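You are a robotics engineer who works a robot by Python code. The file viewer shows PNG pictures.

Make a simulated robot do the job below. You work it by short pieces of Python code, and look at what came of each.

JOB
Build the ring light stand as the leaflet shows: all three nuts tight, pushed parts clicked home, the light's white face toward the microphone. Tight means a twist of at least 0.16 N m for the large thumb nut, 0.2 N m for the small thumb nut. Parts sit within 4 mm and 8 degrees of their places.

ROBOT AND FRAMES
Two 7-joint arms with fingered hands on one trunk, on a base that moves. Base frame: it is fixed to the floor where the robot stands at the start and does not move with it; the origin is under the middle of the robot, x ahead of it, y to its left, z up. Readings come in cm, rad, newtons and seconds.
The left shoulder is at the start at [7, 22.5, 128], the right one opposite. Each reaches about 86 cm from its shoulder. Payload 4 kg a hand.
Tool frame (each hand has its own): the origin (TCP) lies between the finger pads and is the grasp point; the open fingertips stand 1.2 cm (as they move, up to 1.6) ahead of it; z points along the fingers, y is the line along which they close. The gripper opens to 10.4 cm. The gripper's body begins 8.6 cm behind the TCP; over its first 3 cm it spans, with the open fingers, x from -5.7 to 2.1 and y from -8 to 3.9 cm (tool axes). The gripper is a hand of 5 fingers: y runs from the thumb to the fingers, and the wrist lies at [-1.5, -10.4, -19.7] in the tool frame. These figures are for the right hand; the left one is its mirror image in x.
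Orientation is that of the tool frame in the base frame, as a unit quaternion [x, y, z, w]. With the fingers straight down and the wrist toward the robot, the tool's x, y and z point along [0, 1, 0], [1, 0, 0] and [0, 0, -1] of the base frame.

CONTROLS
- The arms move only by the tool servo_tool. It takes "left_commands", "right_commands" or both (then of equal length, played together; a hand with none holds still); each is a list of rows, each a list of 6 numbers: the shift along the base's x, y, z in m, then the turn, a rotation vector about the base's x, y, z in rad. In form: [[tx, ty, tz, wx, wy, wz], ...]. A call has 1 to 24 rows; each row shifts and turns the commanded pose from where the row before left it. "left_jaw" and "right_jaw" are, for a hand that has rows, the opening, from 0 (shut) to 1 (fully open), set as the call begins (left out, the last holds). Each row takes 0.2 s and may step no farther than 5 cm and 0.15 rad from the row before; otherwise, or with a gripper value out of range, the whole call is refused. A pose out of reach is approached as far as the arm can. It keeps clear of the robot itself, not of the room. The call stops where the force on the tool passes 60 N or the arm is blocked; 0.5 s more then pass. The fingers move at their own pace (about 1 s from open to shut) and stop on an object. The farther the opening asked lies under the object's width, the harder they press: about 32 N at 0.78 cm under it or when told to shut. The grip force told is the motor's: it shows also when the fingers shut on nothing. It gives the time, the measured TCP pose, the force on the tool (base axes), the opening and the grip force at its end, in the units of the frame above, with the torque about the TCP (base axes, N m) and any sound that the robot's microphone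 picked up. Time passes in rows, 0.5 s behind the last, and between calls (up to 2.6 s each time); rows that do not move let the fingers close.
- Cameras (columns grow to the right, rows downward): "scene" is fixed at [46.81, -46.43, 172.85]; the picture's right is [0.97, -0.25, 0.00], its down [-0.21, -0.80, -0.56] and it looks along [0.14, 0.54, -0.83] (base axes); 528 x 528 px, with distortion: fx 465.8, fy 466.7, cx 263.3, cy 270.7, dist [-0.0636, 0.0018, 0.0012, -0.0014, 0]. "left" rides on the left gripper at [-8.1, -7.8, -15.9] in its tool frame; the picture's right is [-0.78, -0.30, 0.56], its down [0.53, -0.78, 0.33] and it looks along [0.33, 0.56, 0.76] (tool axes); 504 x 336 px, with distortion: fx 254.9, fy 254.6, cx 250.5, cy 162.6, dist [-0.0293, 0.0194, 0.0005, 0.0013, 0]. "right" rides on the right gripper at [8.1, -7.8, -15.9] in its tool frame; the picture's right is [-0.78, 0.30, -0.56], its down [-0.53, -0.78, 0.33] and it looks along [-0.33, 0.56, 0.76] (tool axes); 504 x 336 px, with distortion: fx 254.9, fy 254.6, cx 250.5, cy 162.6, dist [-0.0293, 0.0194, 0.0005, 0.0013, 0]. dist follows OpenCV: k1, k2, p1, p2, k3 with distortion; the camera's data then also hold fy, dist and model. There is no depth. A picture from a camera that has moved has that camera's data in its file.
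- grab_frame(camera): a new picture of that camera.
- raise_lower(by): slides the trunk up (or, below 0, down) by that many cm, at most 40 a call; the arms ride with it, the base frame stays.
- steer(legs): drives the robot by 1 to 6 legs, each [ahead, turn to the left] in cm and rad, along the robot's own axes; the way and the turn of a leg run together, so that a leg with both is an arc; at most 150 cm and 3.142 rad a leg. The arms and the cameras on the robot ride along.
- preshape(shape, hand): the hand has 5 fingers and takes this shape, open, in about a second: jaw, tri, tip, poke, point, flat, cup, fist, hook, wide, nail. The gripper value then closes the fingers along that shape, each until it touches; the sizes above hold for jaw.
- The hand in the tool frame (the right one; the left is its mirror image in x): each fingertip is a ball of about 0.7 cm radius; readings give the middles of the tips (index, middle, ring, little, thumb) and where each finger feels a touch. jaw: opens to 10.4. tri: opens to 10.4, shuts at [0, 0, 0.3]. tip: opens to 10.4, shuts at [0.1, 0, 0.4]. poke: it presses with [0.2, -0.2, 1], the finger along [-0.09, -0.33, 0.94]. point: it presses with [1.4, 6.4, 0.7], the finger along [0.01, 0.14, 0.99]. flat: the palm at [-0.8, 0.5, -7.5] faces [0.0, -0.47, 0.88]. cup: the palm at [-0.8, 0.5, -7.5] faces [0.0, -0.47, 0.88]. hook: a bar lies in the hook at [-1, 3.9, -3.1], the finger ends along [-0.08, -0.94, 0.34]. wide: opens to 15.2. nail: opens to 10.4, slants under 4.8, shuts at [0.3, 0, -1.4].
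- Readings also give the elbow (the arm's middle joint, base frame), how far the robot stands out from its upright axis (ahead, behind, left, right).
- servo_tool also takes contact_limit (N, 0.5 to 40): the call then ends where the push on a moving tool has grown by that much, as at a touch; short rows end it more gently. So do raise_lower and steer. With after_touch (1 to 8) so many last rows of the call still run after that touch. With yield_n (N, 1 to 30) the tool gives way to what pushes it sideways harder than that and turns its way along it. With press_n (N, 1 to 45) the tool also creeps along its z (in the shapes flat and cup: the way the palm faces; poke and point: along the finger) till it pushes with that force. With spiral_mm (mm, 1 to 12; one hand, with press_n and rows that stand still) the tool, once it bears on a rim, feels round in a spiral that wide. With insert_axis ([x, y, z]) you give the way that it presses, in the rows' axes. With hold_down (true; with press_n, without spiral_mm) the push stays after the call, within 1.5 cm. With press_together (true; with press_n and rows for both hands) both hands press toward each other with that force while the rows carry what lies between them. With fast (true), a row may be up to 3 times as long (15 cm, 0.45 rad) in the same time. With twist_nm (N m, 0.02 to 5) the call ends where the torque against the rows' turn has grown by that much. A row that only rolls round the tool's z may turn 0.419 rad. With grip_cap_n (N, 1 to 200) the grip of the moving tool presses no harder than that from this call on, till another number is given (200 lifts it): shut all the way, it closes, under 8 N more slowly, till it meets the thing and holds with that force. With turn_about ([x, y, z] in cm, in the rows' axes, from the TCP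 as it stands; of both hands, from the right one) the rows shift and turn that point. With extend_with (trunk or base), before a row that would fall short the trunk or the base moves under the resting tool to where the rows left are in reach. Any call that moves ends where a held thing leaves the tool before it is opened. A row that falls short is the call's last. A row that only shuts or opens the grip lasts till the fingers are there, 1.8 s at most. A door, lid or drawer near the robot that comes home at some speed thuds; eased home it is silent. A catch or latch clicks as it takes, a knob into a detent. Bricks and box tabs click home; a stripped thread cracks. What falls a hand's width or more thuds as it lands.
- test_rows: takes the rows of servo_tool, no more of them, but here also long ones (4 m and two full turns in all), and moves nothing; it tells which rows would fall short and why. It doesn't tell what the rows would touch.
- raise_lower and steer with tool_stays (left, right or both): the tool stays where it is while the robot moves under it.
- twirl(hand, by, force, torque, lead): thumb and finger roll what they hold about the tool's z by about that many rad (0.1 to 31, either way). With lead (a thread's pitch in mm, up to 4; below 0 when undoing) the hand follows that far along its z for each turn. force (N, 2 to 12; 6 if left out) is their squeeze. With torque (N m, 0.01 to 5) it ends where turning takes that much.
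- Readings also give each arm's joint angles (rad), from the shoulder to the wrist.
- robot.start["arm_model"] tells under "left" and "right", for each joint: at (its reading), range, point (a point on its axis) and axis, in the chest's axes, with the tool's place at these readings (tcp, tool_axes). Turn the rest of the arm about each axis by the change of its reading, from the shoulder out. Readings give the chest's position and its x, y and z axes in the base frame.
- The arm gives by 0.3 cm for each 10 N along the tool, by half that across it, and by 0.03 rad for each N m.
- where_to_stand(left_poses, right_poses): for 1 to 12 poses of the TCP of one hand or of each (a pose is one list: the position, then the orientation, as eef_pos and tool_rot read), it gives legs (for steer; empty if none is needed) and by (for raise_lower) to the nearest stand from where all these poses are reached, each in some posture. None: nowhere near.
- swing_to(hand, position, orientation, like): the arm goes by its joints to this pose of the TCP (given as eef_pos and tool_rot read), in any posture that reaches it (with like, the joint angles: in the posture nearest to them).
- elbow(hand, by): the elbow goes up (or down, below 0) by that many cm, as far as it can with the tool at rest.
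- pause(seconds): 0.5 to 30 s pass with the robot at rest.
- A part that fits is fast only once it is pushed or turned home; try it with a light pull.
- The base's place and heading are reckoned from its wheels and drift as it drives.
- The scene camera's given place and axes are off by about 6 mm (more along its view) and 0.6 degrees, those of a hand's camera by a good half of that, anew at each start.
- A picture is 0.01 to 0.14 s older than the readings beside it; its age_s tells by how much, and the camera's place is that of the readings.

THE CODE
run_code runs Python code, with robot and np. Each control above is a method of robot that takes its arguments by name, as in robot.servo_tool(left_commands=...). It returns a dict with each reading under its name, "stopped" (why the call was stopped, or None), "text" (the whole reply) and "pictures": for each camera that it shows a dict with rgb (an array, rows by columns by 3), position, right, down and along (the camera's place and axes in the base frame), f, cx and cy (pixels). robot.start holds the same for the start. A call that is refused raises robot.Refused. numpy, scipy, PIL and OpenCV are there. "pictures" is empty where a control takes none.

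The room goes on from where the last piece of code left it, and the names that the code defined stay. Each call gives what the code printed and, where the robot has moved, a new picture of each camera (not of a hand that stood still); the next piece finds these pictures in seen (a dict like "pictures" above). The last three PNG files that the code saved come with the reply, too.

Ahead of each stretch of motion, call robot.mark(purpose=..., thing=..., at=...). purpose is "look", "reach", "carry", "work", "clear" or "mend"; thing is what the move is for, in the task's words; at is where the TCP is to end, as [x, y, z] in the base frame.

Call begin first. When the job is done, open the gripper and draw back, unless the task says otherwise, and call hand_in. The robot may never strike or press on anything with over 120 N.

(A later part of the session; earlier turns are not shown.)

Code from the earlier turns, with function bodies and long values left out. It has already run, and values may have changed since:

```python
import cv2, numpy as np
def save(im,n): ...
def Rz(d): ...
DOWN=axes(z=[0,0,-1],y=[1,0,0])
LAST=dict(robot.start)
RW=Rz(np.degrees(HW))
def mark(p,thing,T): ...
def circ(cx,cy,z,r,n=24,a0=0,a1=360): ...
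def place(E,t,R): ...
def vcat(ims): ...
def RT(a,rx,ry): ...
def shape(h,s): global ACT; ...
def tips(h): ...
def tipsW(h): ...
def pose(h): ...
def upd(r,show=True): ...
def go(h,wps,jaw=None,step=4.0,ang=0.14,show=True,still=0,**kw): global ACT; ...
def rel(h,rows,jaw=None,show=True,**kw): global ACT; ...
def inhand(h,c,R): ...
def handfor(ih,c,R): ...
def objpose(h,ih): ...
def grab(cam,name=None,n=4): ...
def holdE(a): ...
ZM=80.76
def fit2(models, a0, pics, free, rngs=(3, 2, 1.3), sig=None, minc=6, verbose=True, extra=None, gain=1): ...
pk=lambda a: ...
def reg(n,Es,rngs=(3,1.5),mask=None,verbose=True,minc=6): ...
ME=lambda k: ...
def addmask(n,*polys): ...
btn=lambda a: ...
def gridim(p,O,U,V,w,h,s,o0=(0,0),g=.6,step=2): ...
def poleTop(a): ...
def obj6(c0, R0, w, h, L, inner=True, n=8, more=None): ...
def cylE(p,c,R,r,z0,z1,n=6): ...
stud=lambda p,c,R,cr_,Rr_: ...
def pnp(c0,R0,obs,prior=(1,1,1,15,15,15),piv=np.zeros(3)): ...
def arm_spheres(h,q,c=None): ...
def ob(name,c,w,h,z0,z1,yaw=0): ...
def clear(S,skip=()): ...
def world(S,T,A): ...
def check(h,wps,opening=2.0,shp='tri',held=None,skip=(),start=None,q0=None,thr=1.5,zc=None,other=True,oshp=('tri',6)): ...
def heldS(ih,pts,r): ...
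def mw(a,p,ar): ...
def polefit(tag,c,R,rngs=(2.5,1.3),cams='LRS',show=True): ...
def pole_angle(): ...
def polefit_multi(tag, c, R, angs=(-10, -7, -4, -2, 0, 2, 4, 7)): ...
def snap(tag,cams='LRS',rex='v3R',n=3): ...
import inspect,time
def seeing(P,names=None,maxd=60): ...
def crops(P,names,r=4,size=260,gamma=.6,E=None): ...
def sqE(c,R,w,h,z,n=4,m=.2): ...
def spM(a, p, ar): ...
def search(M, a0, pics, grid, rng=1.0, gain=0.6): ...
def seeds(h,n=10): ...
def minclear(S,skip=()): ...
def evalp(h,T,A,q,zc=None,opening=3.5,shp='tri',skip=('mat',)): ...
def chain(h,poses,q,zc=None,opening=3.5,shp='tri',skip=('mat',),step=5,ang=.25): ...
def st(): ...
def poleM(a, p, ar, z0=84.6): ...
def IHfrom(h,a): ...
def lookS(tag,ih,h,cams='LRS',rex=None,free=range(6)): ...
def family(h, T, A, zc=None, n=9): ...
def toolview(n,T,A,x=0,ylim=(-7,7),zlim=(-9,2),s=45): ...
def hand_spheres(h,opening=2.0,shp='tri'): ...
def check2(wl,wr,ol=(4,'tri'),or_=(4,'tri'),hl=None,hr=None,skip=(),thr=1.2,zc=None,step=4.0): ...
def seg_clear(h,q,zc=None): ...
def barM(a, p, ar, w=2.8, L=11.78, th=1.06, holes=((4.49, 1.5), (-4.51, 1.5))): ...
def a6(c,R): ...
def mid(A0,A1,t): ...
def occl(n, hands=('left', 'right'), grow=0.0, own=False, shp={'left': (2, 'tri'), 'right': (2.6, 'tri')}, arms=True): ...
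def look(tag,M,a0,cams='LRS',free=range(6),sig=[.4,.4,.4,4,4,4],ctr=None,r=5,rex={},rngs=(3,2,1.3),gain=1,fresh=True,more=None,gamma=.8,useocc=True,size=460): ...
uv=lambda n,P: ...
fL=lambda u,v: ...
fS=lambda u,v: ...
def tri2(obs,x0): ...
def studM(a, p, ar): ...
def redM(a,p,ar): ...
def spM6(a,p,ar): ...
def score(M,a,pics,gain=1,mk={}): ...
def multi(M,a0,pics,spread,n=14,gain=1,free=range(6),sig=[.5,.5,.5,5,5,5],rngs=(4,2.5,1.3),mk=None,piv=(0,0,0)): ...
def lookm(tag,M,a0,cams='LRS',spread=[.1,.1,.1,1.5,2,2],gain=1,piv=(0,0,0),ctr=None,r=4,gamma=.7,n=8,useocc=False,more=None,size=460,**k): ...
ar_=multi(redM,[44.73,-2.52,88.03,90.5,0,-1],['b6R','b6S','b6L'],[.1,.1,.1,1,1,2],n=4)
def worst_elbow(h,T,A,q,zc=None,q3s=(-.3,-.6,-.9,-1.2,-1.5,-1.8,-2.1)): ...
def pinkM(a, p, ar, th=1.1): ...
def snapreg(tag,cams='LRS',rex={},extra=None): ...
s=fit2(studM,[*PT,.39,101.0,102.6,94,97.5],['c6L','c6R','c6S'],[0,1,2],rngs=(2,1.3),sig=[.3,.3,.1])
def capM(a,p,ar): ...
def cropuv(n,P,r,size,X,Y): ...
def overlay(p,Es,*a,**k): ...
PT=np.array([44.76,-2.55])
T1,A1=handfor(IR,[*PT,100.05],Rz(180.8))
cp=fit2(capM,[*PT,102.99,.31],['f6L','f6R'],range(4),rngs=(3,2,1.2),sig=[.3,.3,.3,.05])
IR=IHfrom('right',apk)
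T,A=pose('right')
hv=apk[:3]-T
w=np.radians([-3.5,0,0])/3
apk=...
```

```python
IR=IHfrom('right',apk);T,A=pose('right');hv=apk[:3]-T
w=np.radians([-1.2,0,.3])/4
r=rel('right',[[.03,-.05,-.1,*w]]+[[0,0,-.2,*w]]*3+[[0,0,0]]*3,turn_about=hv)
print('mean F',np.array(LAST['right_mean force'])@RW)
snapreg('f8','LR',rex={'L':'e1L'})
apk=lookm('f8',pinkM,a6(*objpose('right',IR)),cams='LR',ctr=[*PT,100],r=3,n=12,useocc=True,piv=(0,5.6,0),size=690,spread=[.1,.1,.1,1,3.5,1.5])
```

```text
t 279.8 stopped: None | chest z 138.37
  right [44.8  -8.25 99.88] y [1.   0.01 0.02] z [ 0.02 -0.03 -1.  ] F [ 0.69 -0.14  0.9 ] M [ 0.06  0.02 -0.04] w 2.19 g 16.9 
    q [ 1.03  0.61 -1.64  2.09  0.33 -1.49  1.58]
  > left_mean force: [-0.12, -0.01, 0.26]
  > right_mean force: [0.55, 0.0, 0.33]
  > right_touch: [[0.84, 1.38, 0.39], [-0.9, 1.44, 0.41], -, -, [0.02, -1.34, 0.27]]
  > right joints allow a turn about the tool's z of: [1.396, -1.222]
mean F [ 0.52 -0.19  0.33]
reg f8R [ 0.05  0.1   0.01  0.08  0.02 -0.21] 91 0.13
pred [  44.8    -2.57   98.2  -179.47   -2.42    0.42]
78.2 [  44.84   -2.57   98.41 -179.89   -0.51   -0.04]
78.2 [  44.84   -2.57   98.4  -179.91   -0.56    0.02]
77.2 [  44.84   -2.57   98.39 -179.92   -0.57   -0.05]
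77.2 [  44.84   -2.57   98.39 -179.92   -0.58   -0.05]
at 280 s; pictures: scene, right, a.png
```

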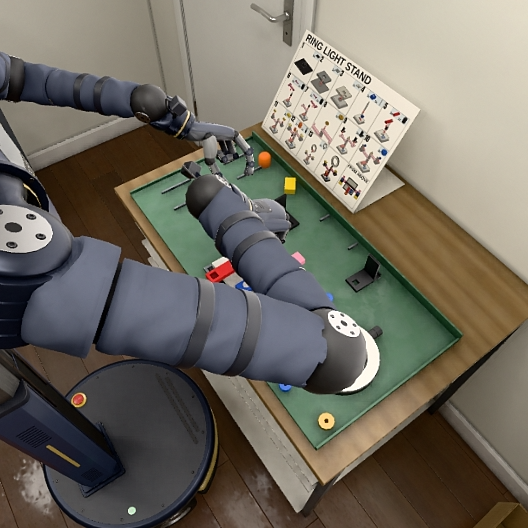

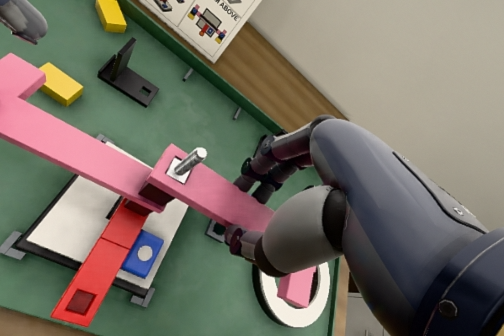

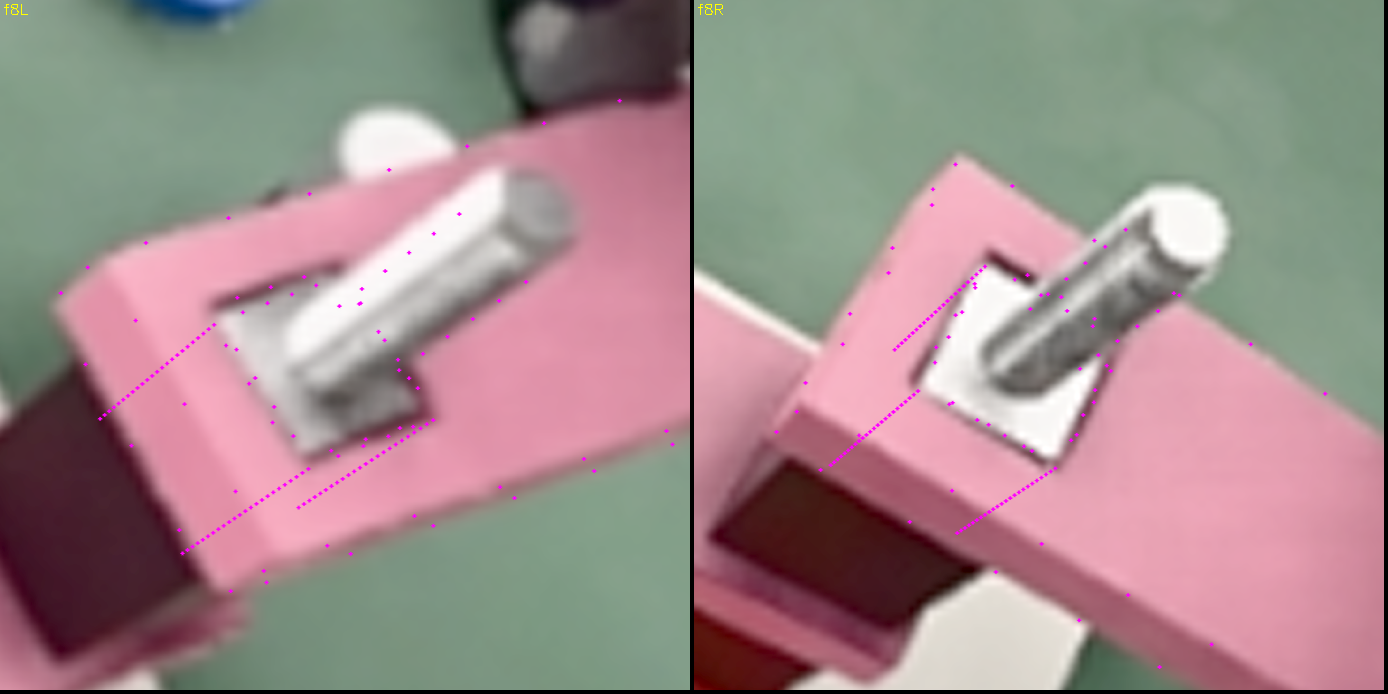

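```python
mk={n:occl(n) for n in('f8L','f8R','f8S','f7R')}
ar_=multi(redM,[44.73,-2.52,87.95,92,0,-1],['f8R','f7R','f1S','f8L'],[.05,.05,.1,1,1,2],n=4,sig=[.05,.05,.2,5,3,5])
aA=multi(pinkM,[44.74,-2.53,93.35,1,-2,0],['f8R','f1S','f8L','e4R'],[.05,.05,.1,1,1,1],n=4,sig=[.05,.05,.2,5,3,5])
save(vcat([crops([41,-2.5,88],['f8R','f1S','f8L'],r=8,size=400,gamma=.8,E=lambda p:redM(ar_,p,ar_)),crops([44.7,4,94],['f8R','f1S','f8L'],r=10,size=400,gamma=.8,E=lambda p:pinkM(aA,p,aA))]),'a.png')
s=seeing([38.2,-39.4,81.5],maxd=48);print([(a,b) for a,b,_ in s if a[-1]!='S'])
save(crops([38.2,-39.4,81.5],[a for a,b,_ in sorted(s,key=lambda o:o[1]) if a[-1]!='S'][:4]+['f8S'],r=4,size=270,gamma=.9),'b.png')
```

```text
Traceback (most recent call last):
  File "code183", line 1, in <module>
    mk={n:occl(n) for n in('f8L','f8R','f8S','f7R')}
          ~~~~^^^
  File "code130", line 3, in occl
    p=C(n);H,W=p['rgb'].shape[:2];m=np.zeros((H,W),np.uint8)
  File "code16", line 10, in <lambda>
    C=lambda n:cor(n,ex=EX.get(n))
               ~~~^^^^^^^^^^^^^^^^
  File "code13", line 48, in cor
    p=dict(PIC[name]);R=Rof(p);c=cal[name[-1]];t=p['position']+R@c[:3];R=R@Rot.from_rotvec(np.radians(c[3:])).as_matrix()
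           ~~~^^^^^^
KeyError: 'f8S'
at 280 s; pictures: none, as the robot has not moved
```

```python
ar_=multi(redM,[44.73,-2.52,87.95,92,0,-1],['f8R','f7R','f1S','f8L'],[.05,.05,.1,1,1,2],n=4,sig=[.05,.05,.2,5,3,5])
aA=multi(pinkM,[44.74,-2.53,93.35,1,-2,0],['f8R','f1S','f8L','e4R'],[.05,.05,.1,1,1,1],n=4,sig=[.05,.05,.2,5,3,5])
save(vcat([crops([41,-2.5,88],['f8R','f1S','f8L'],r=8,size=400,gamma=.8,E=lambda p:redM(ar_,p,ar_)),crops([44.7,4,94],['f8R','f1S','f8L'],r=10,size=400,gamma=.8,E=lambda p:pinkM(aA,p,aA))]),'a.png')
s=seeing([38.2,-39.4,81.5],maxd=52);print([(a,b) for a,b,_ in s if a[-1]!='S'])
save(crops([38.2,-39.4,81.5],[a for a,b,_ in sorted(s,key=lambda o:o[1]) if a[-1]!='S'][:4]+['f1S'],r=4,size=270,gamma=.9),'b.png')
```

```text
170.2 [44.74 -2.54 87.82 91.86 -1.73  0.79]
170.2 [44.75 -2.52 87.86 91.92 -1.51  0.45]
169.8 [44.75 -2.53 87.85 91.88 -1.69  0.59]
169.7 [44.75 -2.53 87.85 91.9  -1.57  0.57]
133.1 [44.86 -2.42 93.09  2.19 -0.57 -0.11]
131.9 [44.86 -2.43 93.1   2.17 -0.61 -0.05]
131.7 [44.86 -2.43 93.11  2.18 -0.62 -0.02]
130.9 [44.85 -2.43 93.11  2.17 -0.65  0.03]
[('s0R', 50)]
at 280 s; pictures: a.png, b.png
```

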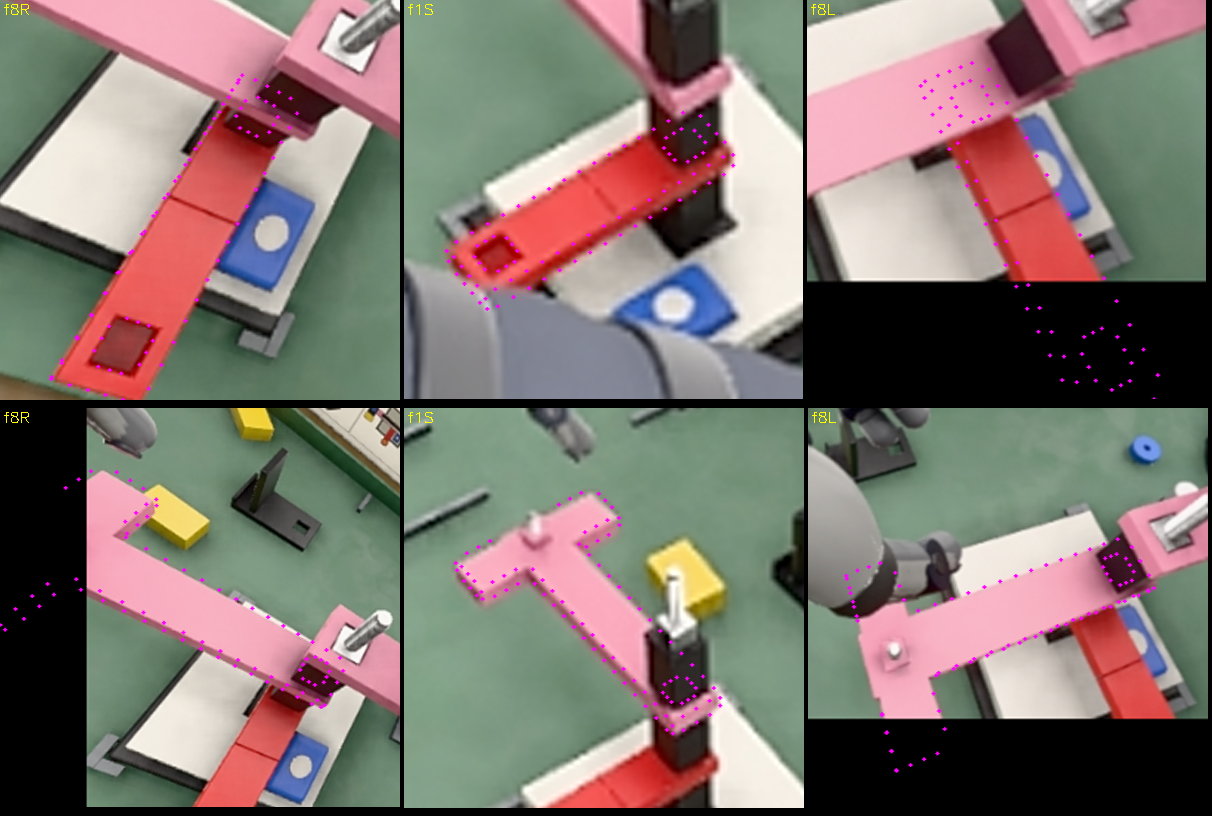

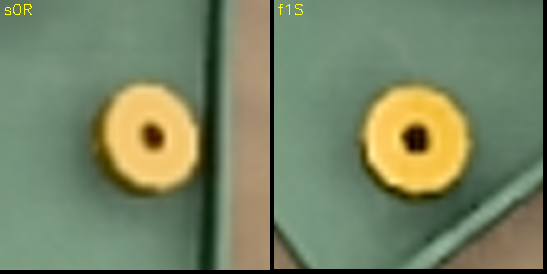

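```python
ob('pinkR',(44.8,-8.5),2.84,14.8,97.8,99.55,.1);ob('pinkRT',(44.8,-15.1),8.45,2.43,97.5,99.55,.1);ob('studR',(44.8,-15.1),1.2,1.2,99,102.4);ob('stud',PT,.7,.7,99.6,103.0)
def nutM(a,p,ar):
    # x,y,zb,yaw,rx,ry,r,height,rhole
    R=RT(0,a[4],a[5]);c=a[:3];v=RT(0,ar[4],ar[5]).T@(p['position']-ar[:3]);az=np.degrees(np.arctan2(v[1],v[0]));E=[place(circ(0,0,a[7],a[6],28),c,R)]
    if a[8]>0:E.append(place(circ(0,0,a[7],a[8],10),c,R))
    if np.hypot(v[0],v[1])>ar[6]+.25*abs(v[2]):E.append(place(circ(0,0,0,a[6],9,az-55,az+55),c,R))
    return np.vstack(E)
an=fit2(nutM,[38.2,-39.4,ZM,0,0,0,1.6,1.2,.4],['s0R','f1S'],[0,1,6,7,8],rngs=(3,2,1.2),sig=[1,1,.3,.3,.2])
AN=Rz(12)@DOWN;GN=np.array([an[0],an[1],82.1])
T0,A0=pose('right')
wr=[(T0+[0,0,4.5],A0,2.3)]
wr2=[([39,-20,103],Rz(8)@DOWN),(GN+[0,2,8],AN),(GN+[0,0,3.5],AN)]
q=check('right',wr,4.3,thr=1.5,oshp=('tri',4));q=check('right',wr2,5,'tip',start=wr[0][:2],q0=q,thr=2);check('right',[(GN,AN)],4.4,'tip',start=wr2[-1],q0=q,thr=2)
mark('clear','pink arm',wr[0][0])
r=go('right',[(T0,A0)]+wr,jaw=.42,show=False)
mark('reach','large thumb nut',GN+[0,0,3.5])
shape('right','tip')
r=go('right',wr2,jaw=.46)
snapreg('g1',rex={'L':'e1L'})
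an=fit2(nutM,an,['g1R'],[0,1,6,7,8],rngs=(4,2,1.2),sig=[.5,.5,.1,.1,.1])
print(tips('right'))
save(crops(an[:3]+[0,0,.6],['g1R'],r=3.5,size=600,gamma=1,E=lambda p:nutM(an,p,an)),'a.png')
```

```text
fit [ 38.15 -39.6   80.76   0.     0.     0.     1.54   1.26   0.37] n [47, 41] med [0.18, 0.09]
right n 2 ik err 0.00 q [ 1.1   0.62 -1.59  2.18  0.42 -1.57  1.55] margin 0.34 j 4 other arm 7.5 elbow [ 32.18 -40.13 125.56]
right n 21 ik err 0.00 q [ 0.66  1.32 -1.68  1.74 -0.29 -0.31  1.69] margin 0.1 j 4 other arm 9.6 elbow [ 13.24 -54.09 130.26]
    ring 1.6 at 20 [0.1, 3.1, 0.4]
    studR 0.1 at 3 [0.1, 3.1, 0.4]
right n 2 ik err 0.00 q [ 0.54  1.24 -1.6   1.63 -0.43 -0.29  1.81] margin 0.83 j 4 other arm 34.0 elbow [ 13.76 -53.12 127.46]
    mat 0.2 at 1 [0.1, 2.8, 0.4]
    rimR 0.8 at 1 [-0.0, -3.2, -0.4]
    ring -0.6 at 1 [0.1, 3.4, -0.9]
right tip w 9.23 tips [[0.14, 5.78, 0.25], [-1.01, -0.33, -4.53], [-2.52, -0.76, -5.57], [-3.62, -0.74, -6.15], [-0.01, -5.99, 0.16]]
t 285.6 stopped: None | chest z 138.52
  right [ 38.36 -39.54  85.21] y [0.98 0.21 0.  ] z [ 0.    0.01 -1.  ] F [-0.31  0.32 -0.4 ] M [0.03 0.02 0.03] w 4.76 g 0.0 
    q [ 0.66  1.3  -1.69  1.72 -0.31 -0.3   1.72]
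  > right joints allow a turn about the tool's z of: [2.967, -5.061]
reg g1R [-0.11  0.01 -0.02 -0.    0.07  0.02] 55 0.22
fit [ 38.13 -39.64  80.76   0.     0.     0.     1.58   1.09   0.44] n [47] med [0.11]
[[-0.02  3.03  0.36]
 [-0.91 -0.44 -4.8 ]
 [-2.53 -0.66 -5.52]
 [-3.61 -0.84 -6.19]
 [ 0.01 -3.23  0.31]]
at 286 s; pictures: scene, right, a.png
```

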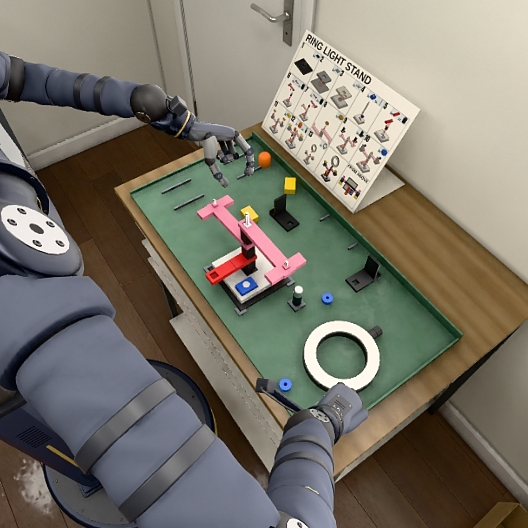

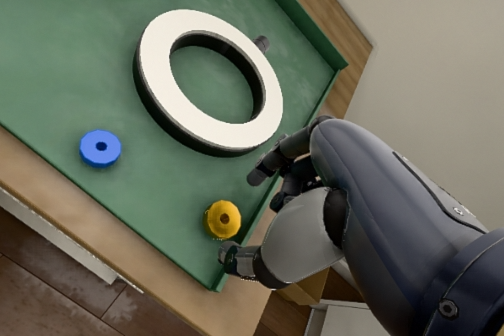

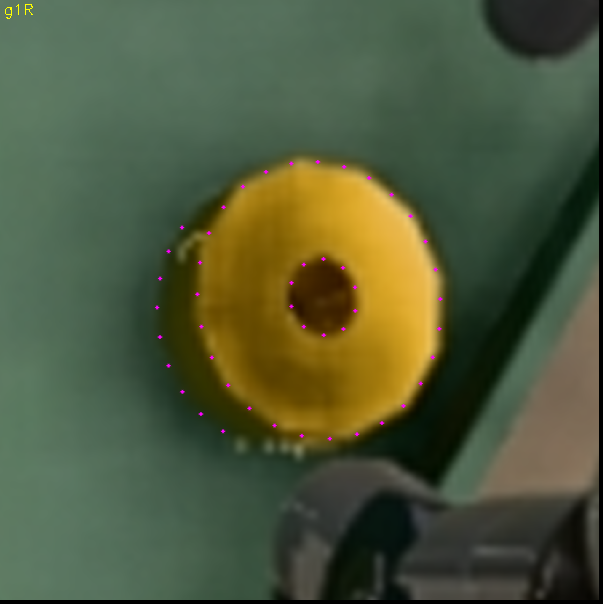

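```python
T,A=pose('right');d=np.r_[an[:2],0]-A@[0,-.1,0]-T
mark('reach','large thumb nut',np.r_[(T+d)[:2],82.0])
r=rel('right',[[d[0],d[1],-1.2],[0,0,-1.3]],jaw=.41,show=False)
r=rel('right',[[0,0,-.2]]*3+[[0,0,-.1]]*4+[[0,0,.05]],contact_limit=1.8,after_touch=1)
print(tipsW('right'))
grab('right','g2R',3);an=fit2(nutM,an,['g2R'],[0,1],rngs=(4,2,1.2),sig=[.5,.5])
T,A=pose('right');print('nut in tool',A.T@(an[:3]-T))
```

```text
t 288.6 stopped: None | chest z 138.51
  right [ 38.35 -39.54  82.08] y [0.98 0.21 0.  ] z [ 0.  0. -1.] F [ 0.43 -0.58  0.3 ] M [ 0.02  0.02 -0.05] w 4.42 g 0.0 
    q [ 0.55  1.23 -1.6   1.61 -0.43 -0.28  1.81]
  > right joints allow a turn about the tool's z of: [3.316, -5.061]
  > a touch in row 6; it went on from row 8
[[ 41.11 -38.87  81.71]
 [ 38.08 -40.54  86.79]
 [ 38.22 -42.17  87.59]
 [ 38.34 -43.38  88.18]
 [ 35.47 -40.13  81.79]]
fit [ 38.32 -39.75  80.76   0.     0.     0.     1.58   1.09   0.44] n [41] med [0.2]
nut in tool [-0.21 -0.08  1.32]
at 289 s; pictures: scene, right
```

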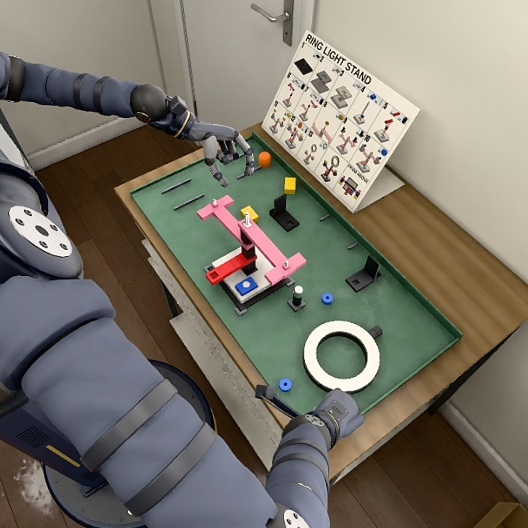

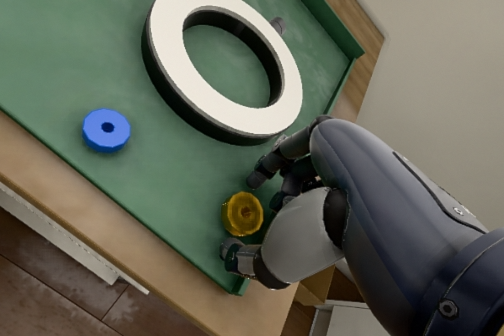

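```python
d=A@[-.17,0,0]
r=rel('right',[[d[0],d[1],-.04]],show=False)
r=rel('right',[[0,0,0]],jaw=0.0,grip_cap_n=9)
grab('right','g3R',3);an=fit2(nutM,an,['g3R'],[0,1],rngs=(4,2,1.2),sig=[.5,.5])
IR=inhand('right',an[:3],np.eye(3));print(IR[0],tips('right'))
hr=heldS(IR,[(x,y,.5) for x,y in((1,0),(-1,0),(0,1),(0,-1))],.75)
Tp,Ap=handfor(IR,[*PT,103.7],Rz(28));print(Tp)
T0,A0=pose('right')
wr=[(T0+[0,0,1],A0),(T0+[0,1,7],A0,3),([38,-22,104],mid(A0,Ap,.6)),(Tp+[-1.5,-5,1],Ap),(Tp,Ap)]
q=check('right',wr,3.1,'tip',held=hr,oshp=('tri',4),thr=2,skip=('mat','ring'))
save(crops(an[:3]+[0,0,.6],['g3R'],r=3.5,size=500,gamma=1,E=lambda p:nutM(an,p,an)),'a.png')
```

```text
t 290.9 stopped: None | chest z 138.51
  right [ 38.41 -39.72  82.01] y [0.98 0.21 0.  ] z [ 0.  0. -1.] F [-0.33  0.86 -0.9 ] M [-0.02 -0.02  0.  ] w 2.84 g 8.8 
    q [ 0.54  1.23 -1.59  1.61 -0.43 -0.27  1.81]
  > left_mean force: [-0.04, -0.06, 0.3]
  > right_mean force: [0.02, 0.07, 0.12]
  > right_touch: [[-0.07, 1.37, 0.36], -, -, -, [0.07, -1.72, 0.19]]
  > right joints allow a turn about the tool's z of: [3.316, -5.061]
fit [ 38.28 -39.7   80.76   0.     0.     0.     1.58   1.09   0.44] n [45] med [0.24]
[ 0.04 -0.12  1.25] [[ 0.    1.83  0.41]
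 [-0.74 -0.41 -5.12]
 [-2.51 -0.71 -6.04]
 [-3.55 -0.8  -6.49]
 [ 0.04 -2.19  0.18]]
[ 44.88  -2.51 104.95]
right n 27 ik err 0.00 q [ 1.24  0.64 -1.68  2.08  0.67 -1.01  0.97] margin 0.13 j 4 other arm 7.8 elbow [ 33.22 -40.81 129.46]
    rimR 0.3 at 0 [-0.9, -0.3, 0.8]
    stud 0.6 at 26 [1.0, 0.1, 0.8]
at 291 s; pictures: scene, right, a.png
```

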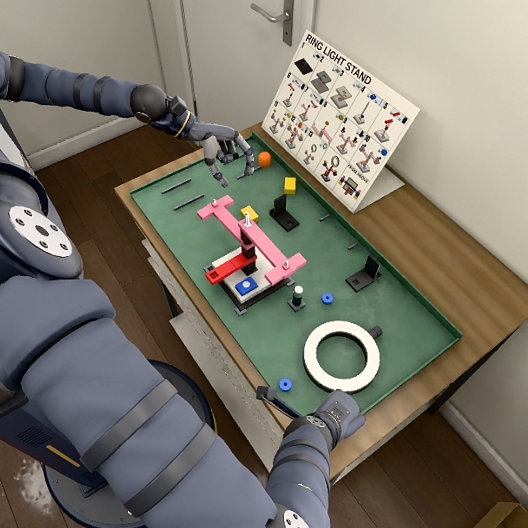

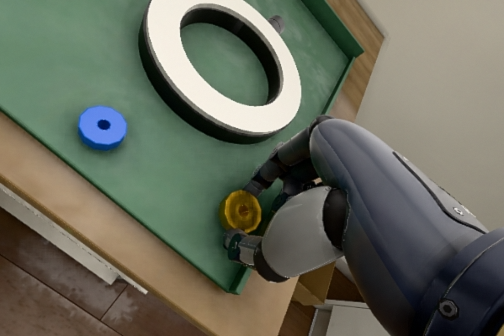

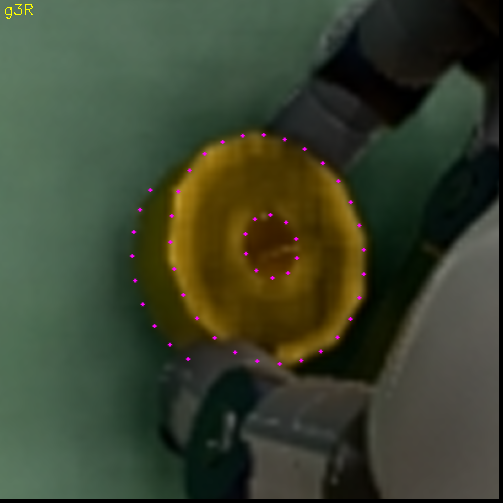

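```python
mark('carry','large thumb nut',Tp)
r=go('right',wr,step=3.5)
snapreg('g4','LR',rex={'L':'e1L'})
NL=[1.58,1.15,.43]
def nut6(a,p,ar):return nutM(np.r_[a[:6],NL],p,np.r_[ar[:6],NL])
a0=a6(*objpose('right',IR));a0[3]=0;Rn=objpose('right',IR)[1];a0[4]=-np.degrees(Rn[1,2]);a0[5]=np.degrees(Rn[0,2])
an=lookm('g4',nut6,a0,cams='LR',ctr=[*PT,103.5],r=3.5,n=8,size=690,free=[0,1,2,4,5],sig=[.5,.5,.5,8,8],spread=[.1,.1,.15,0,4,4]);print(tips('right'))
```

```text
t 295.1 stopped: None | chest z 138.48
  right [ 44.93  -2.48 104.97] y [0.76 0.64 0.  ] z [ 0.  0. -1.] F [-0.35 -0.09 -0.6 ] M [ 0.01 -0.01 -0.02] w 2.63 g 9.1 
    q [ 1.25  0.64 -1.69  2.08  0.67 -1.    0.97]
  > right_touch: [[-0.07, 1.31, 0.39], -, -, -, [0.0, -1.71, 0.28]]
  > right joints allow a turn about the tool's z of: [2.094, -3.665]
reg g4R [ 0.05  0.14 -0.11  0.18 -0.01 -0.05] 62 0.08
pred [ 44.8   -2.52 103.72   0.     0.03  -0.02]
54.8 [ 44.73  -2.46 103.75   0.    -2.06   0.04]
54.8 [ 44.73  -2.46 103.75   0.    -2.03   0.04]
54.8 [ 44.73  -2.46 103.75   0.    -2.03   0.02]
54.7 [ 44.73  -2.46 103.75   0.    -2.03   0.02]
[[ 0.    1.83  0.41]
 [-0.81 -0.17 -5.79]
 [-2.53 -0.4  -6.5 ]
 [-3.69 -0.66 -7.19]
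 [-0.19 -2.22  0.29]]
at 295 s; pictures: scene, right, a.png
```

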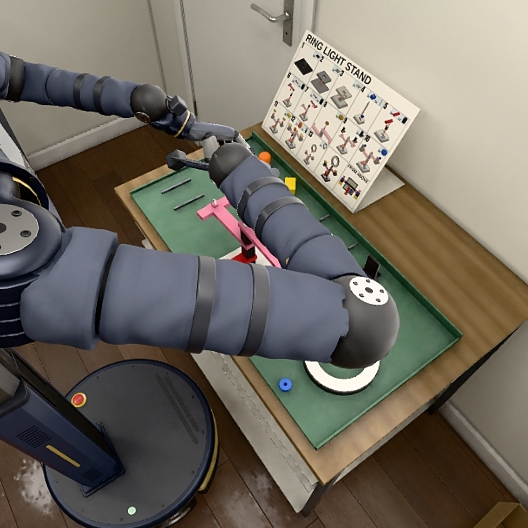

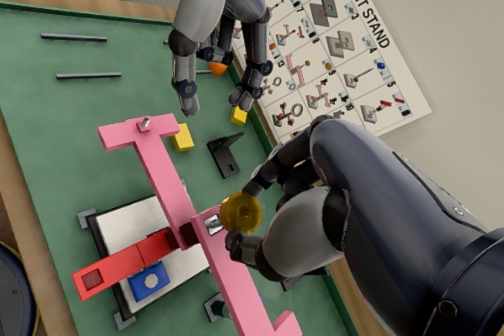

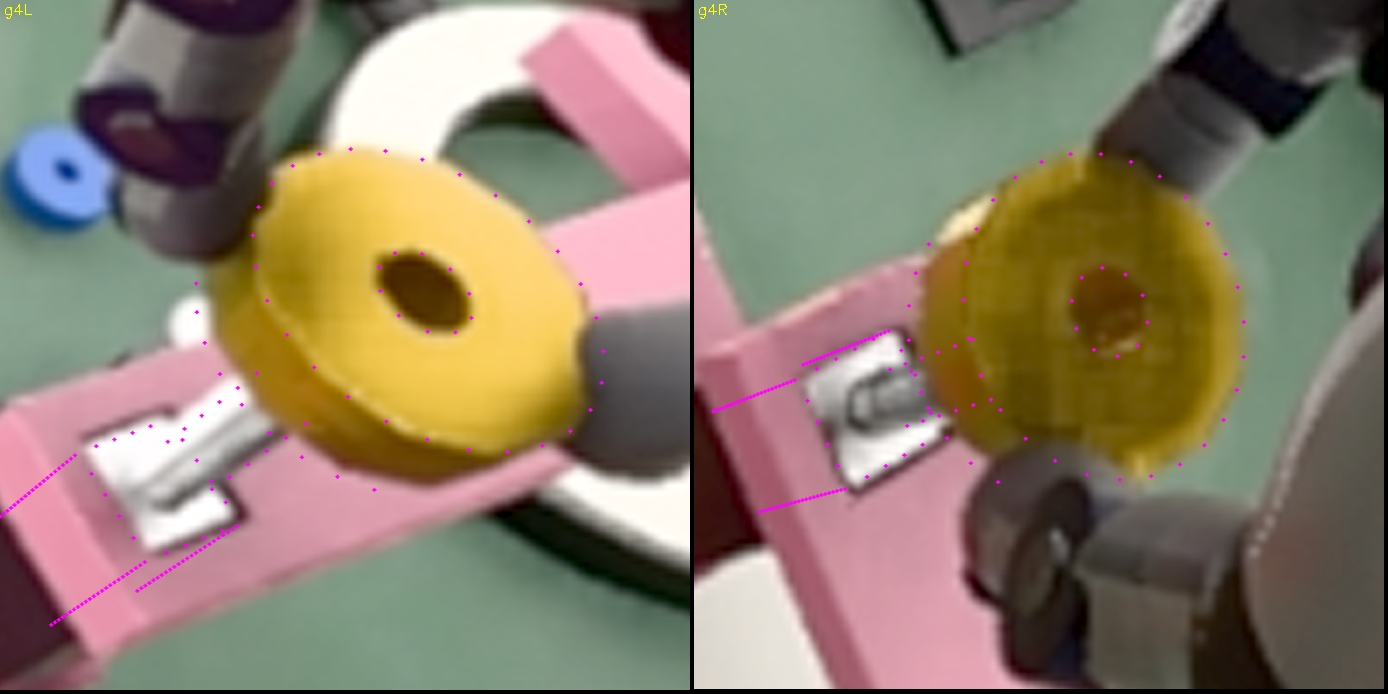

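```python
NL=[1.57,1.0,.42];an[2]+=.15
IR=inhand('right',an[:3],RT(0,an[4],an[5]));T,A=pose('right')
mark('carry','large thumb nut',T+[.06,-.08,-1.5])
w=np.radians([2,0,0])/2
r=rel('right',[[.03,-.04,-.2,*w]]*2+[[0,0,-.2]]*10,contact_limit=2,turn_about=an[:3]-T)
def nutlook(tag,h,IH_,cams='LR',rex={},ctr=None,r=3.5,size=600,dz=0):
    snapreg(tag,cams,rex=rex)
    c,Rn=objpose(h,IH_);a0=np.r_[c+[0,0,dz],0,-np.degrees(Rn[1,2]),np.degrees(Rn[0,2])]
    return lookm(tag,nut6,a0,cams=cams,ctr=ctr,r=r,n=8,size=size,free=[0,1,2,4,5],sig=[.5,.5,.5,8,8],spread=[.1,.1,.2,0,4,4],more=lambda p:[])
an=nutlook('g5','right',IR,rex={'L':'e1L'})
```

```text
t 296.6 stopped: stopped in row 5 (right hand): the force on the tool changed by as much as was asked; the commanded pose now lies on the row's line, as far along as the tool got | chest z 138.5
  right [ 44.87  -2.63 104.39] y [0.76 0.65 0.02] z [-0.    0.04 -1.  ] F [-0.36 -0.4  -0.4 ] M [-0.04 -0.02 -0.02] w 2.71 g 9.0 
    q [ 1.23  0.66 -1.69  2.08  0.64 -0.96  0.98]
  > right_touch: [[-0.05, 1.3, 0.37], -, -, -, [0.12, -1.53, 0.26]]
  > right joints allow a turn about the tool's z of: [2.094, -0.524]
  > stopped in row 5 (right hand): the force on the tool changed by as much as was asked; the commanded pose now lies on the row's line, as far along as the tool got
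reg g5R [ 0.02  0.09 -0.1   0.07 -0.04 -0.09] 69 0.15
pred [ 44.68  -2.57 103.32   0.    -0.29   0.2 ]
67.4 [ 44.61  -2.58 103.39   0.    -0.54  -0.24]
67.3 [ 44.61  -2.58 103.39   0.    -0.51  -0.23]
67.3 [ 44.61  -2.58 103.39   0.    -0.51  -0.21]
67.3 [ 44.61  -2.58 103.39   0.    -0.5   -0.21]
at 297 s; pictures: scene, right, a.png
```

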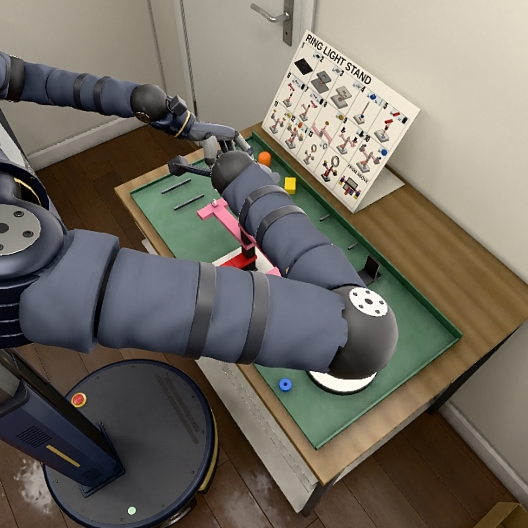

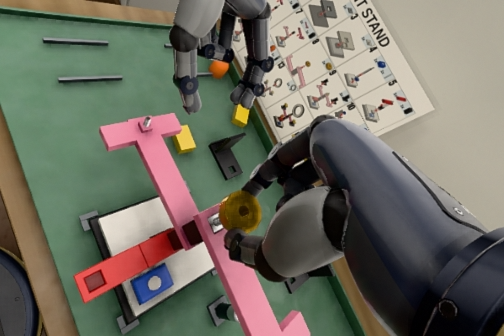

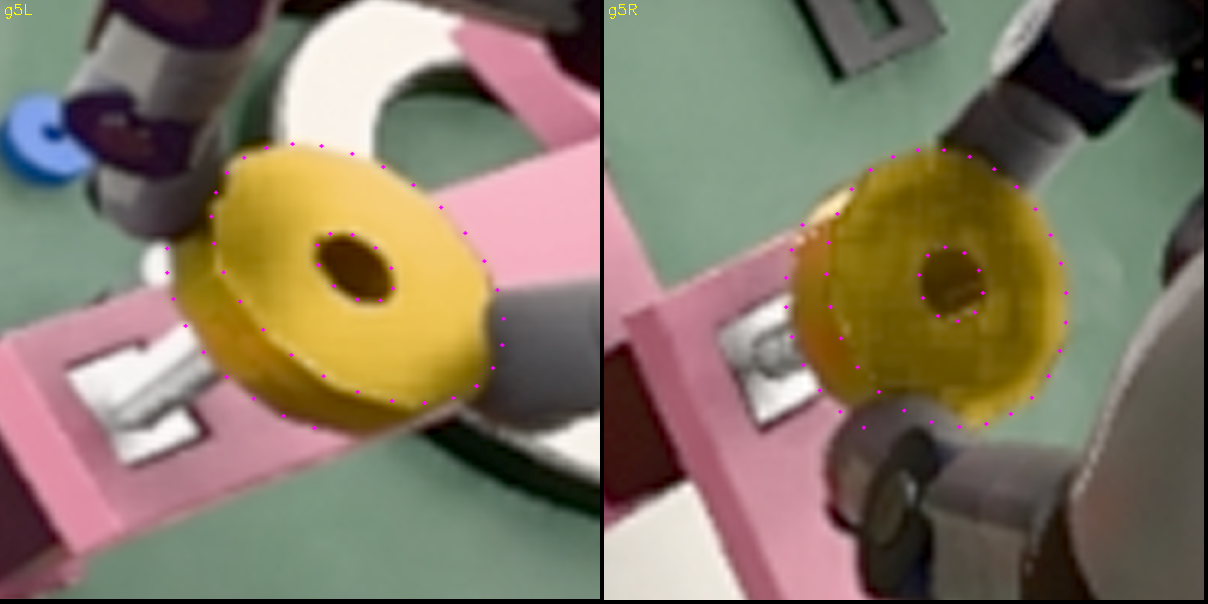

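```python
IR=inhand('right',an[:3],RT(0,an[4],an[5]))
r=rel('right',[[.11,.03,0],[.06,.01,-.05]]+[[0,0,-.15]]*6+[[0,0,-.25]]*4,contact_limit=3)
an=nutlook('g6','right',IR,rex={'L':'e1L'})
```

```text
t 299.4 stopped: None | chest z 138.5
  right [ 45.02  -2.6  102.44] y [0.76 0.65 0.02] z [-0.    0.04 -1.  ] F [ 0.1   0.28 -1.1 ] M [ 0.03 -0.04  0.02] w 2.66 g 9.3 
    q [ 1.19  0.65 -1.7   2.04  0.6  -0.93  0.97]
  > right_touch: [[0.02, 1.34, 0.42], -, -, -, [0.08, -1.6, 0.28]]
  > right joints allow a turn about the tool's z of: [2.094, -0.524]
reg g6R [ 0.01  0.08 -0.11  0.11 -0.04 -0.16] 58 0.1
pred [ 44.75  -2.55 101.44   0.    -0.54  -0.24]
58.9 [ 44.82  -2.52 101.31   0.     0.95  -2.19]
58.8 [ 44.82  -2.52 101.31   0.     0.89  -2.07]
58.1 [ 44.8   -2.53 101.32   0.    -0.29  -1.23]
58.0 [ 44.81  -2.52 101.32   0.     0.63  -2.05]
at 299 s; pictures: scene, right, a.png
```

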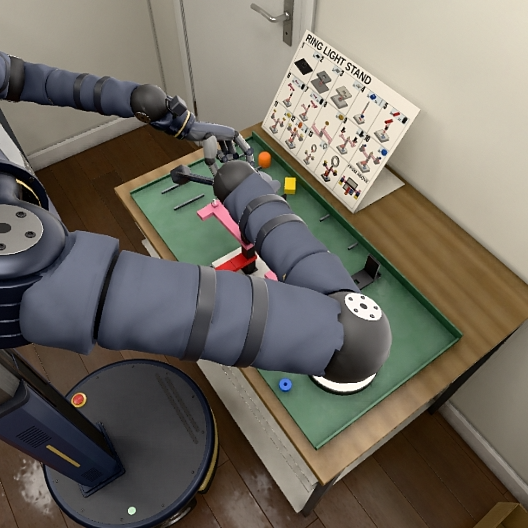

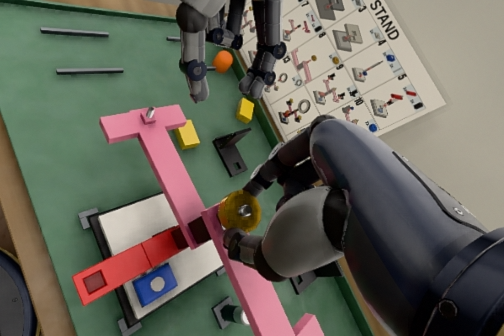

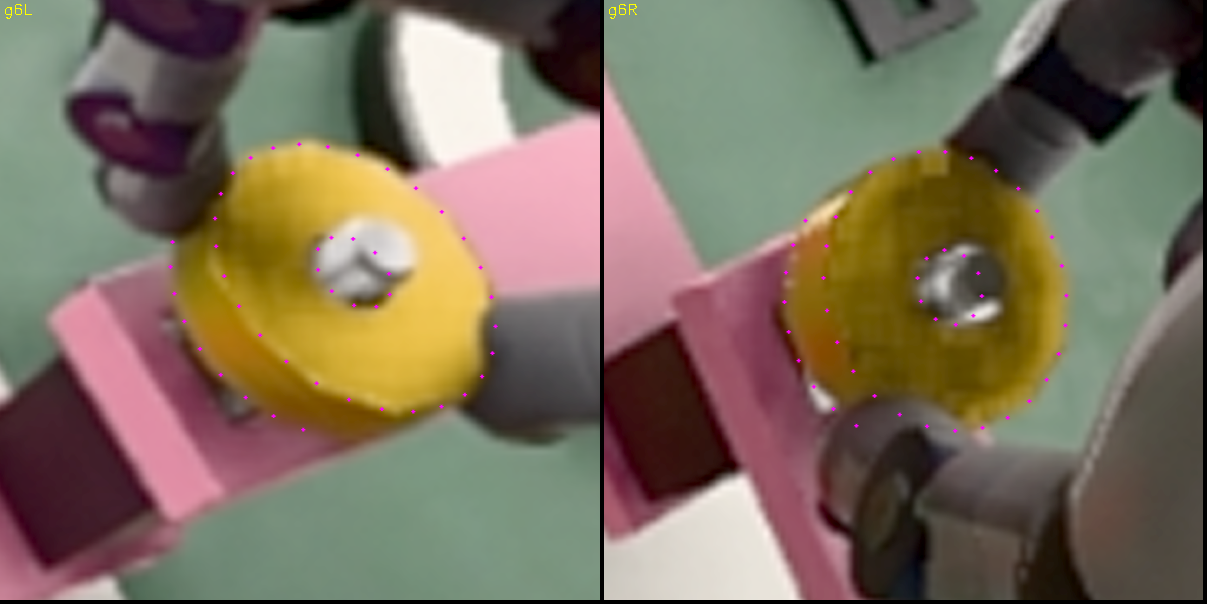

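```python
IR=inhand('right',an[:3],RT(0,an[4],an[5]))
r=rel('right',[[0,0,-.25]]*3+[[0,0,-.15]]*8,contact_limit=3)
an=nutlook('g7','right',IR,rex={'L':'e1L'})
```

```text
t 301.3 stopped: stopped in row 6 (right hand): the force on the tool changed by as much as was asked; the commanded pose now lies on the row's line, as far along as the tool got | chest z 138.5
  right [ 45.09  -2.64 101.49] y [0.76 0.65 0.02] z [-0.    0.04 -1.  ] F [ 0.09 -0.35  1.1 ] M [-0.03  0.03 -0.01] w 2.72 g 9.4 
    q [ 1.17  0.65 -1.7   2.03  0.58 -0.92  0.97]
  > right_touch: [[-0.17, 1.4, 0.39], -, -, -, [0.13, -1.65, 0.3]]
  > right joints allow a turn about the tool's z of: [2.094, -0.524]
  > stopped in row 6 (right hand): the force on the tool changed by as much as was asked; the commanded pose now lies on the row's line, as far along as the tool got
reg g7R [-0.02  0.09 -0.04  0.11 -0.03 -0.11] 67 0.13
pred [ 44.89  -2.55 100.36   0.     0.95  -2.19]
55.8 [ 44.87  -2.58 100.49   0.    -1.09  -0.58]
55.8 [ 44.87  -2.55 100.5    0.     1.33  -1.79]
55.6 [ 44.87  -2.56 100.49   0.    -0.09  -0.97]
55.6 [ 44.87  -2.56 100.49   0.    -0.06  -0.77]
at 301 s; pictures: scene, right, a.png
```

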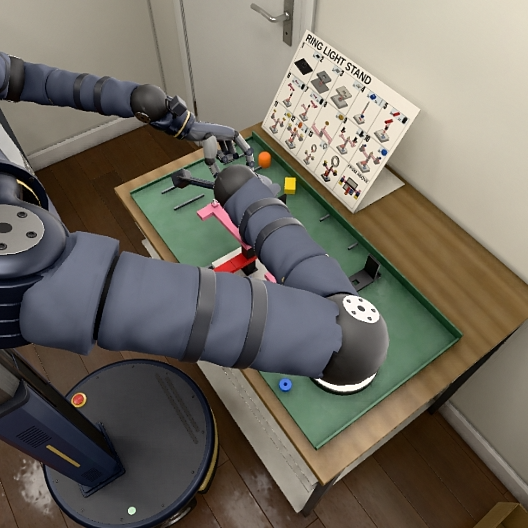

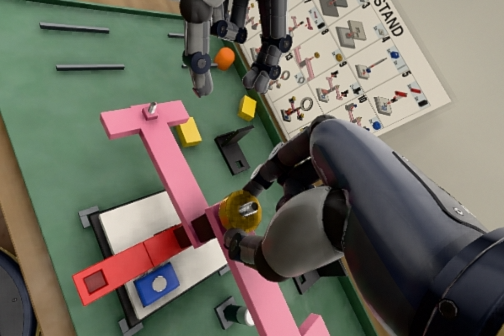

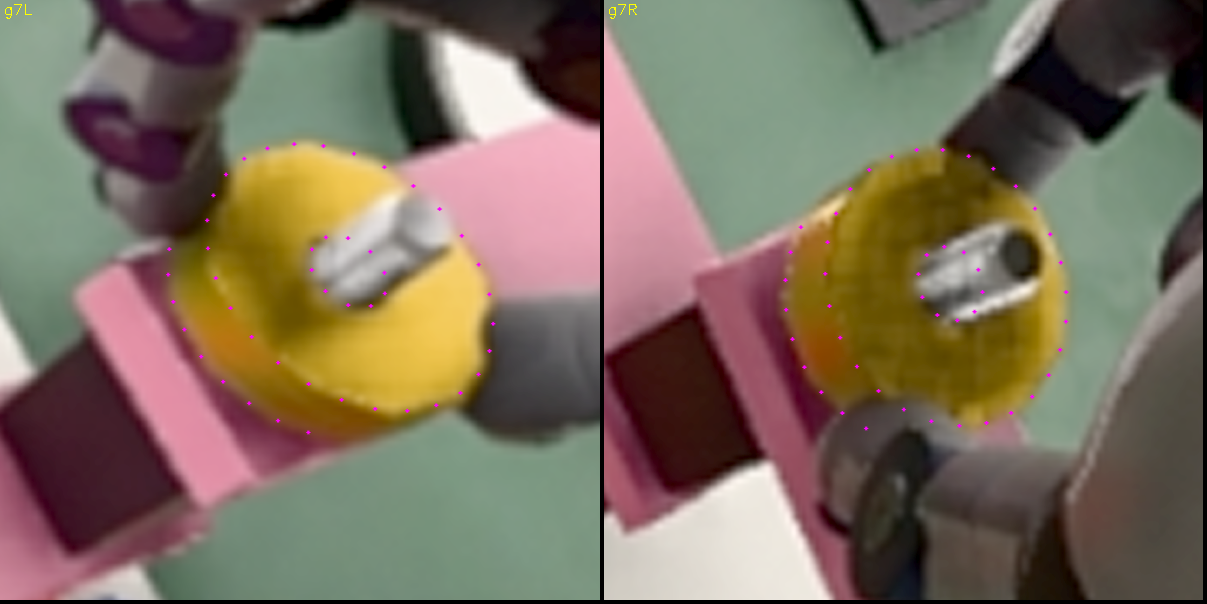

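```python
T,A=pose('right');mark('work','large thumb nut',T-[0,0,.9])
z0=an[2]
ACT={'right'};r=robot.twirl(hand='right',by=6.3,lead=1.5,force=6);upd(r)
IR2=inhand('right',an[:3]-[0,0,.15],np.eye(3))
an=nutlook('g8','right',IR2,rex={'L':'e1L'});print('sank',z0-an[2],tips('right'))
```

```text
t 321.8 stopped: None | chest z 138.5
  right [ 45.09  -2.64 101.47] y [0.76 0.65 0.02] z [-0.    0.04 -1.  ] F [-0.02 -0.95  0.8 ] M [-0.01  0.04  0.  ] w 3.26 g 0.1 
    q [ 1.16  0.65 -1.7   2.03  0.58 -0.92  0.97]
  > fingers rolled: 6.248
  > strokes: 10
reg g8R [-0.02  0.11 -0.09  0.09  0.03 -0.11] 68 0.11
pred [ 44.87  -2.58 100.34   0.    -0.     0.  ]
58.5 [ 44.82  -2.55 100.4    0.    -0.09   0.56]
58.5 [ 44.83  -2.55 100.4    0.    -0.02   0.62]
58.4 [ 44.83  -2.55 100.4    0.    -0.09   0.56]
57.7 [ 44.82  -2.55 100.4    0.     0.1    0.69]
sank 0.09012320683628161 [[ 0.39  2.24  0.41]
 [-0.79 -0.28 -5.07]
 [-2.45 -0.46 -5.9 ]
 [-3.76 -0.66 -6.6 ]
 [-0.48 -2.47  0.29]]
at 322 s; pictures: scene, right, a.png
```

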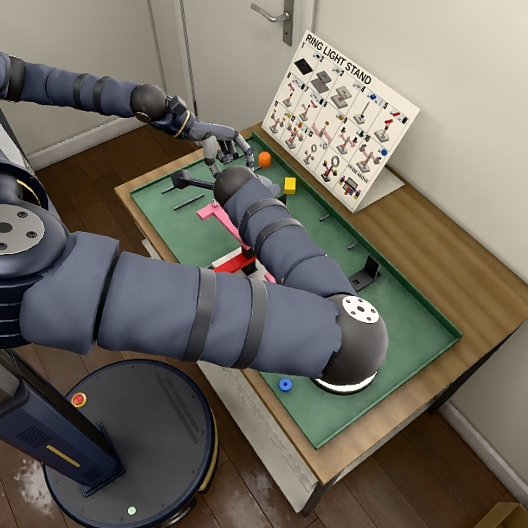

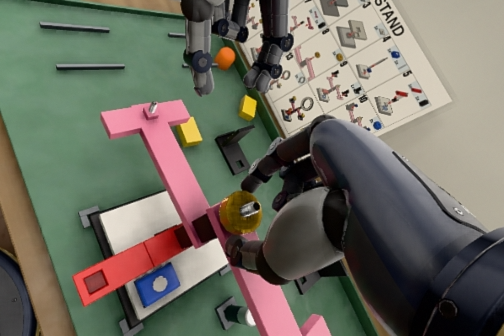

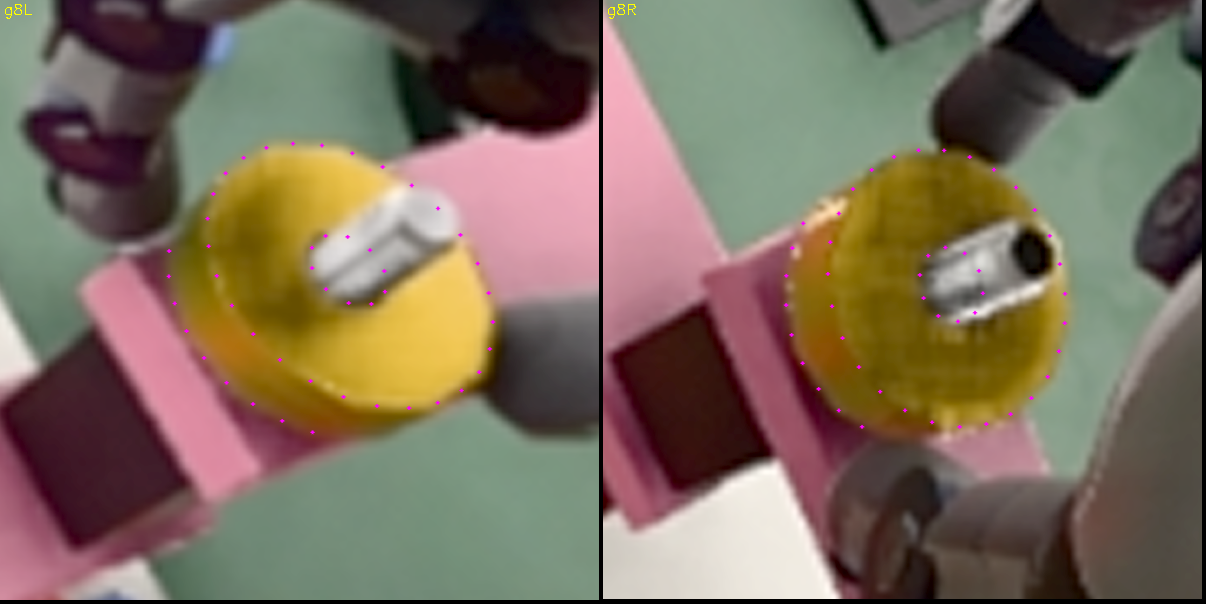

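```python
z0=an[2];t0=time.time()
ACT={'right'};r=robot.twirl(hand='right',by=18.5,lead=1.1,force=6);upd(r);print('wall',time.time()-t0)
IR2=inhand('right',an[:3]-[0,0,.35],np.eye(3))
an=nutlook('g9','right',IR2,rex={'L':'e1L'});print('sank',z0-an[2],tips('right'))
```

```text
t 411.6 stopped: None | chest z 138.8
  right [ 43.43  -3.81 100.91] y [ 0.69 -0.73 -0.03] z [-0.01  0.04 -1.  ] F [ 0.54  0.02 -0.1 ] M [-0.04 -0.01 -0.01] w 5.59 g 0.1 
    q [ 1.03  0.25 -1.59  1.86  0.58 -2.01  2.33]
  > left_mean force: [-0.03, -0.01, -0.13]
  > right_mean force: [0.07, -0.56, 0.21]
  > fingers rolled: 17.925
  > strokes: 24
wall 132.77496361732483
reg g9R [ 0.03 -0.08 -0.03 -0.03 -0.07  0.06] 43 0.24
pred [ 44.82  -2.55 100.05   0.    -0.     0.  ]
41.9 [44.86 -2.86 99.64  0.   -0.59 -2.37]
41.6 [44.87 -2.9  99.59  0.   -1.17 -2.15]
41.5 [44.83 -2.93 99.53  0.   -1.56 -0.11]
41.4 [44.86 -2.92 99.57  0.   -1.39 -1.78]
sank 0.7668044807380454 [[ 0.04  3.5   0.38]
 [-0.91 -0.39 -4.74]
 [-2.49 -0.71 -5.45]
 [-3.59 -0.86 -6.18]
 [-0.07 -3.51  0.32]]
at 412 s; pictures: scene, right, a.png
```

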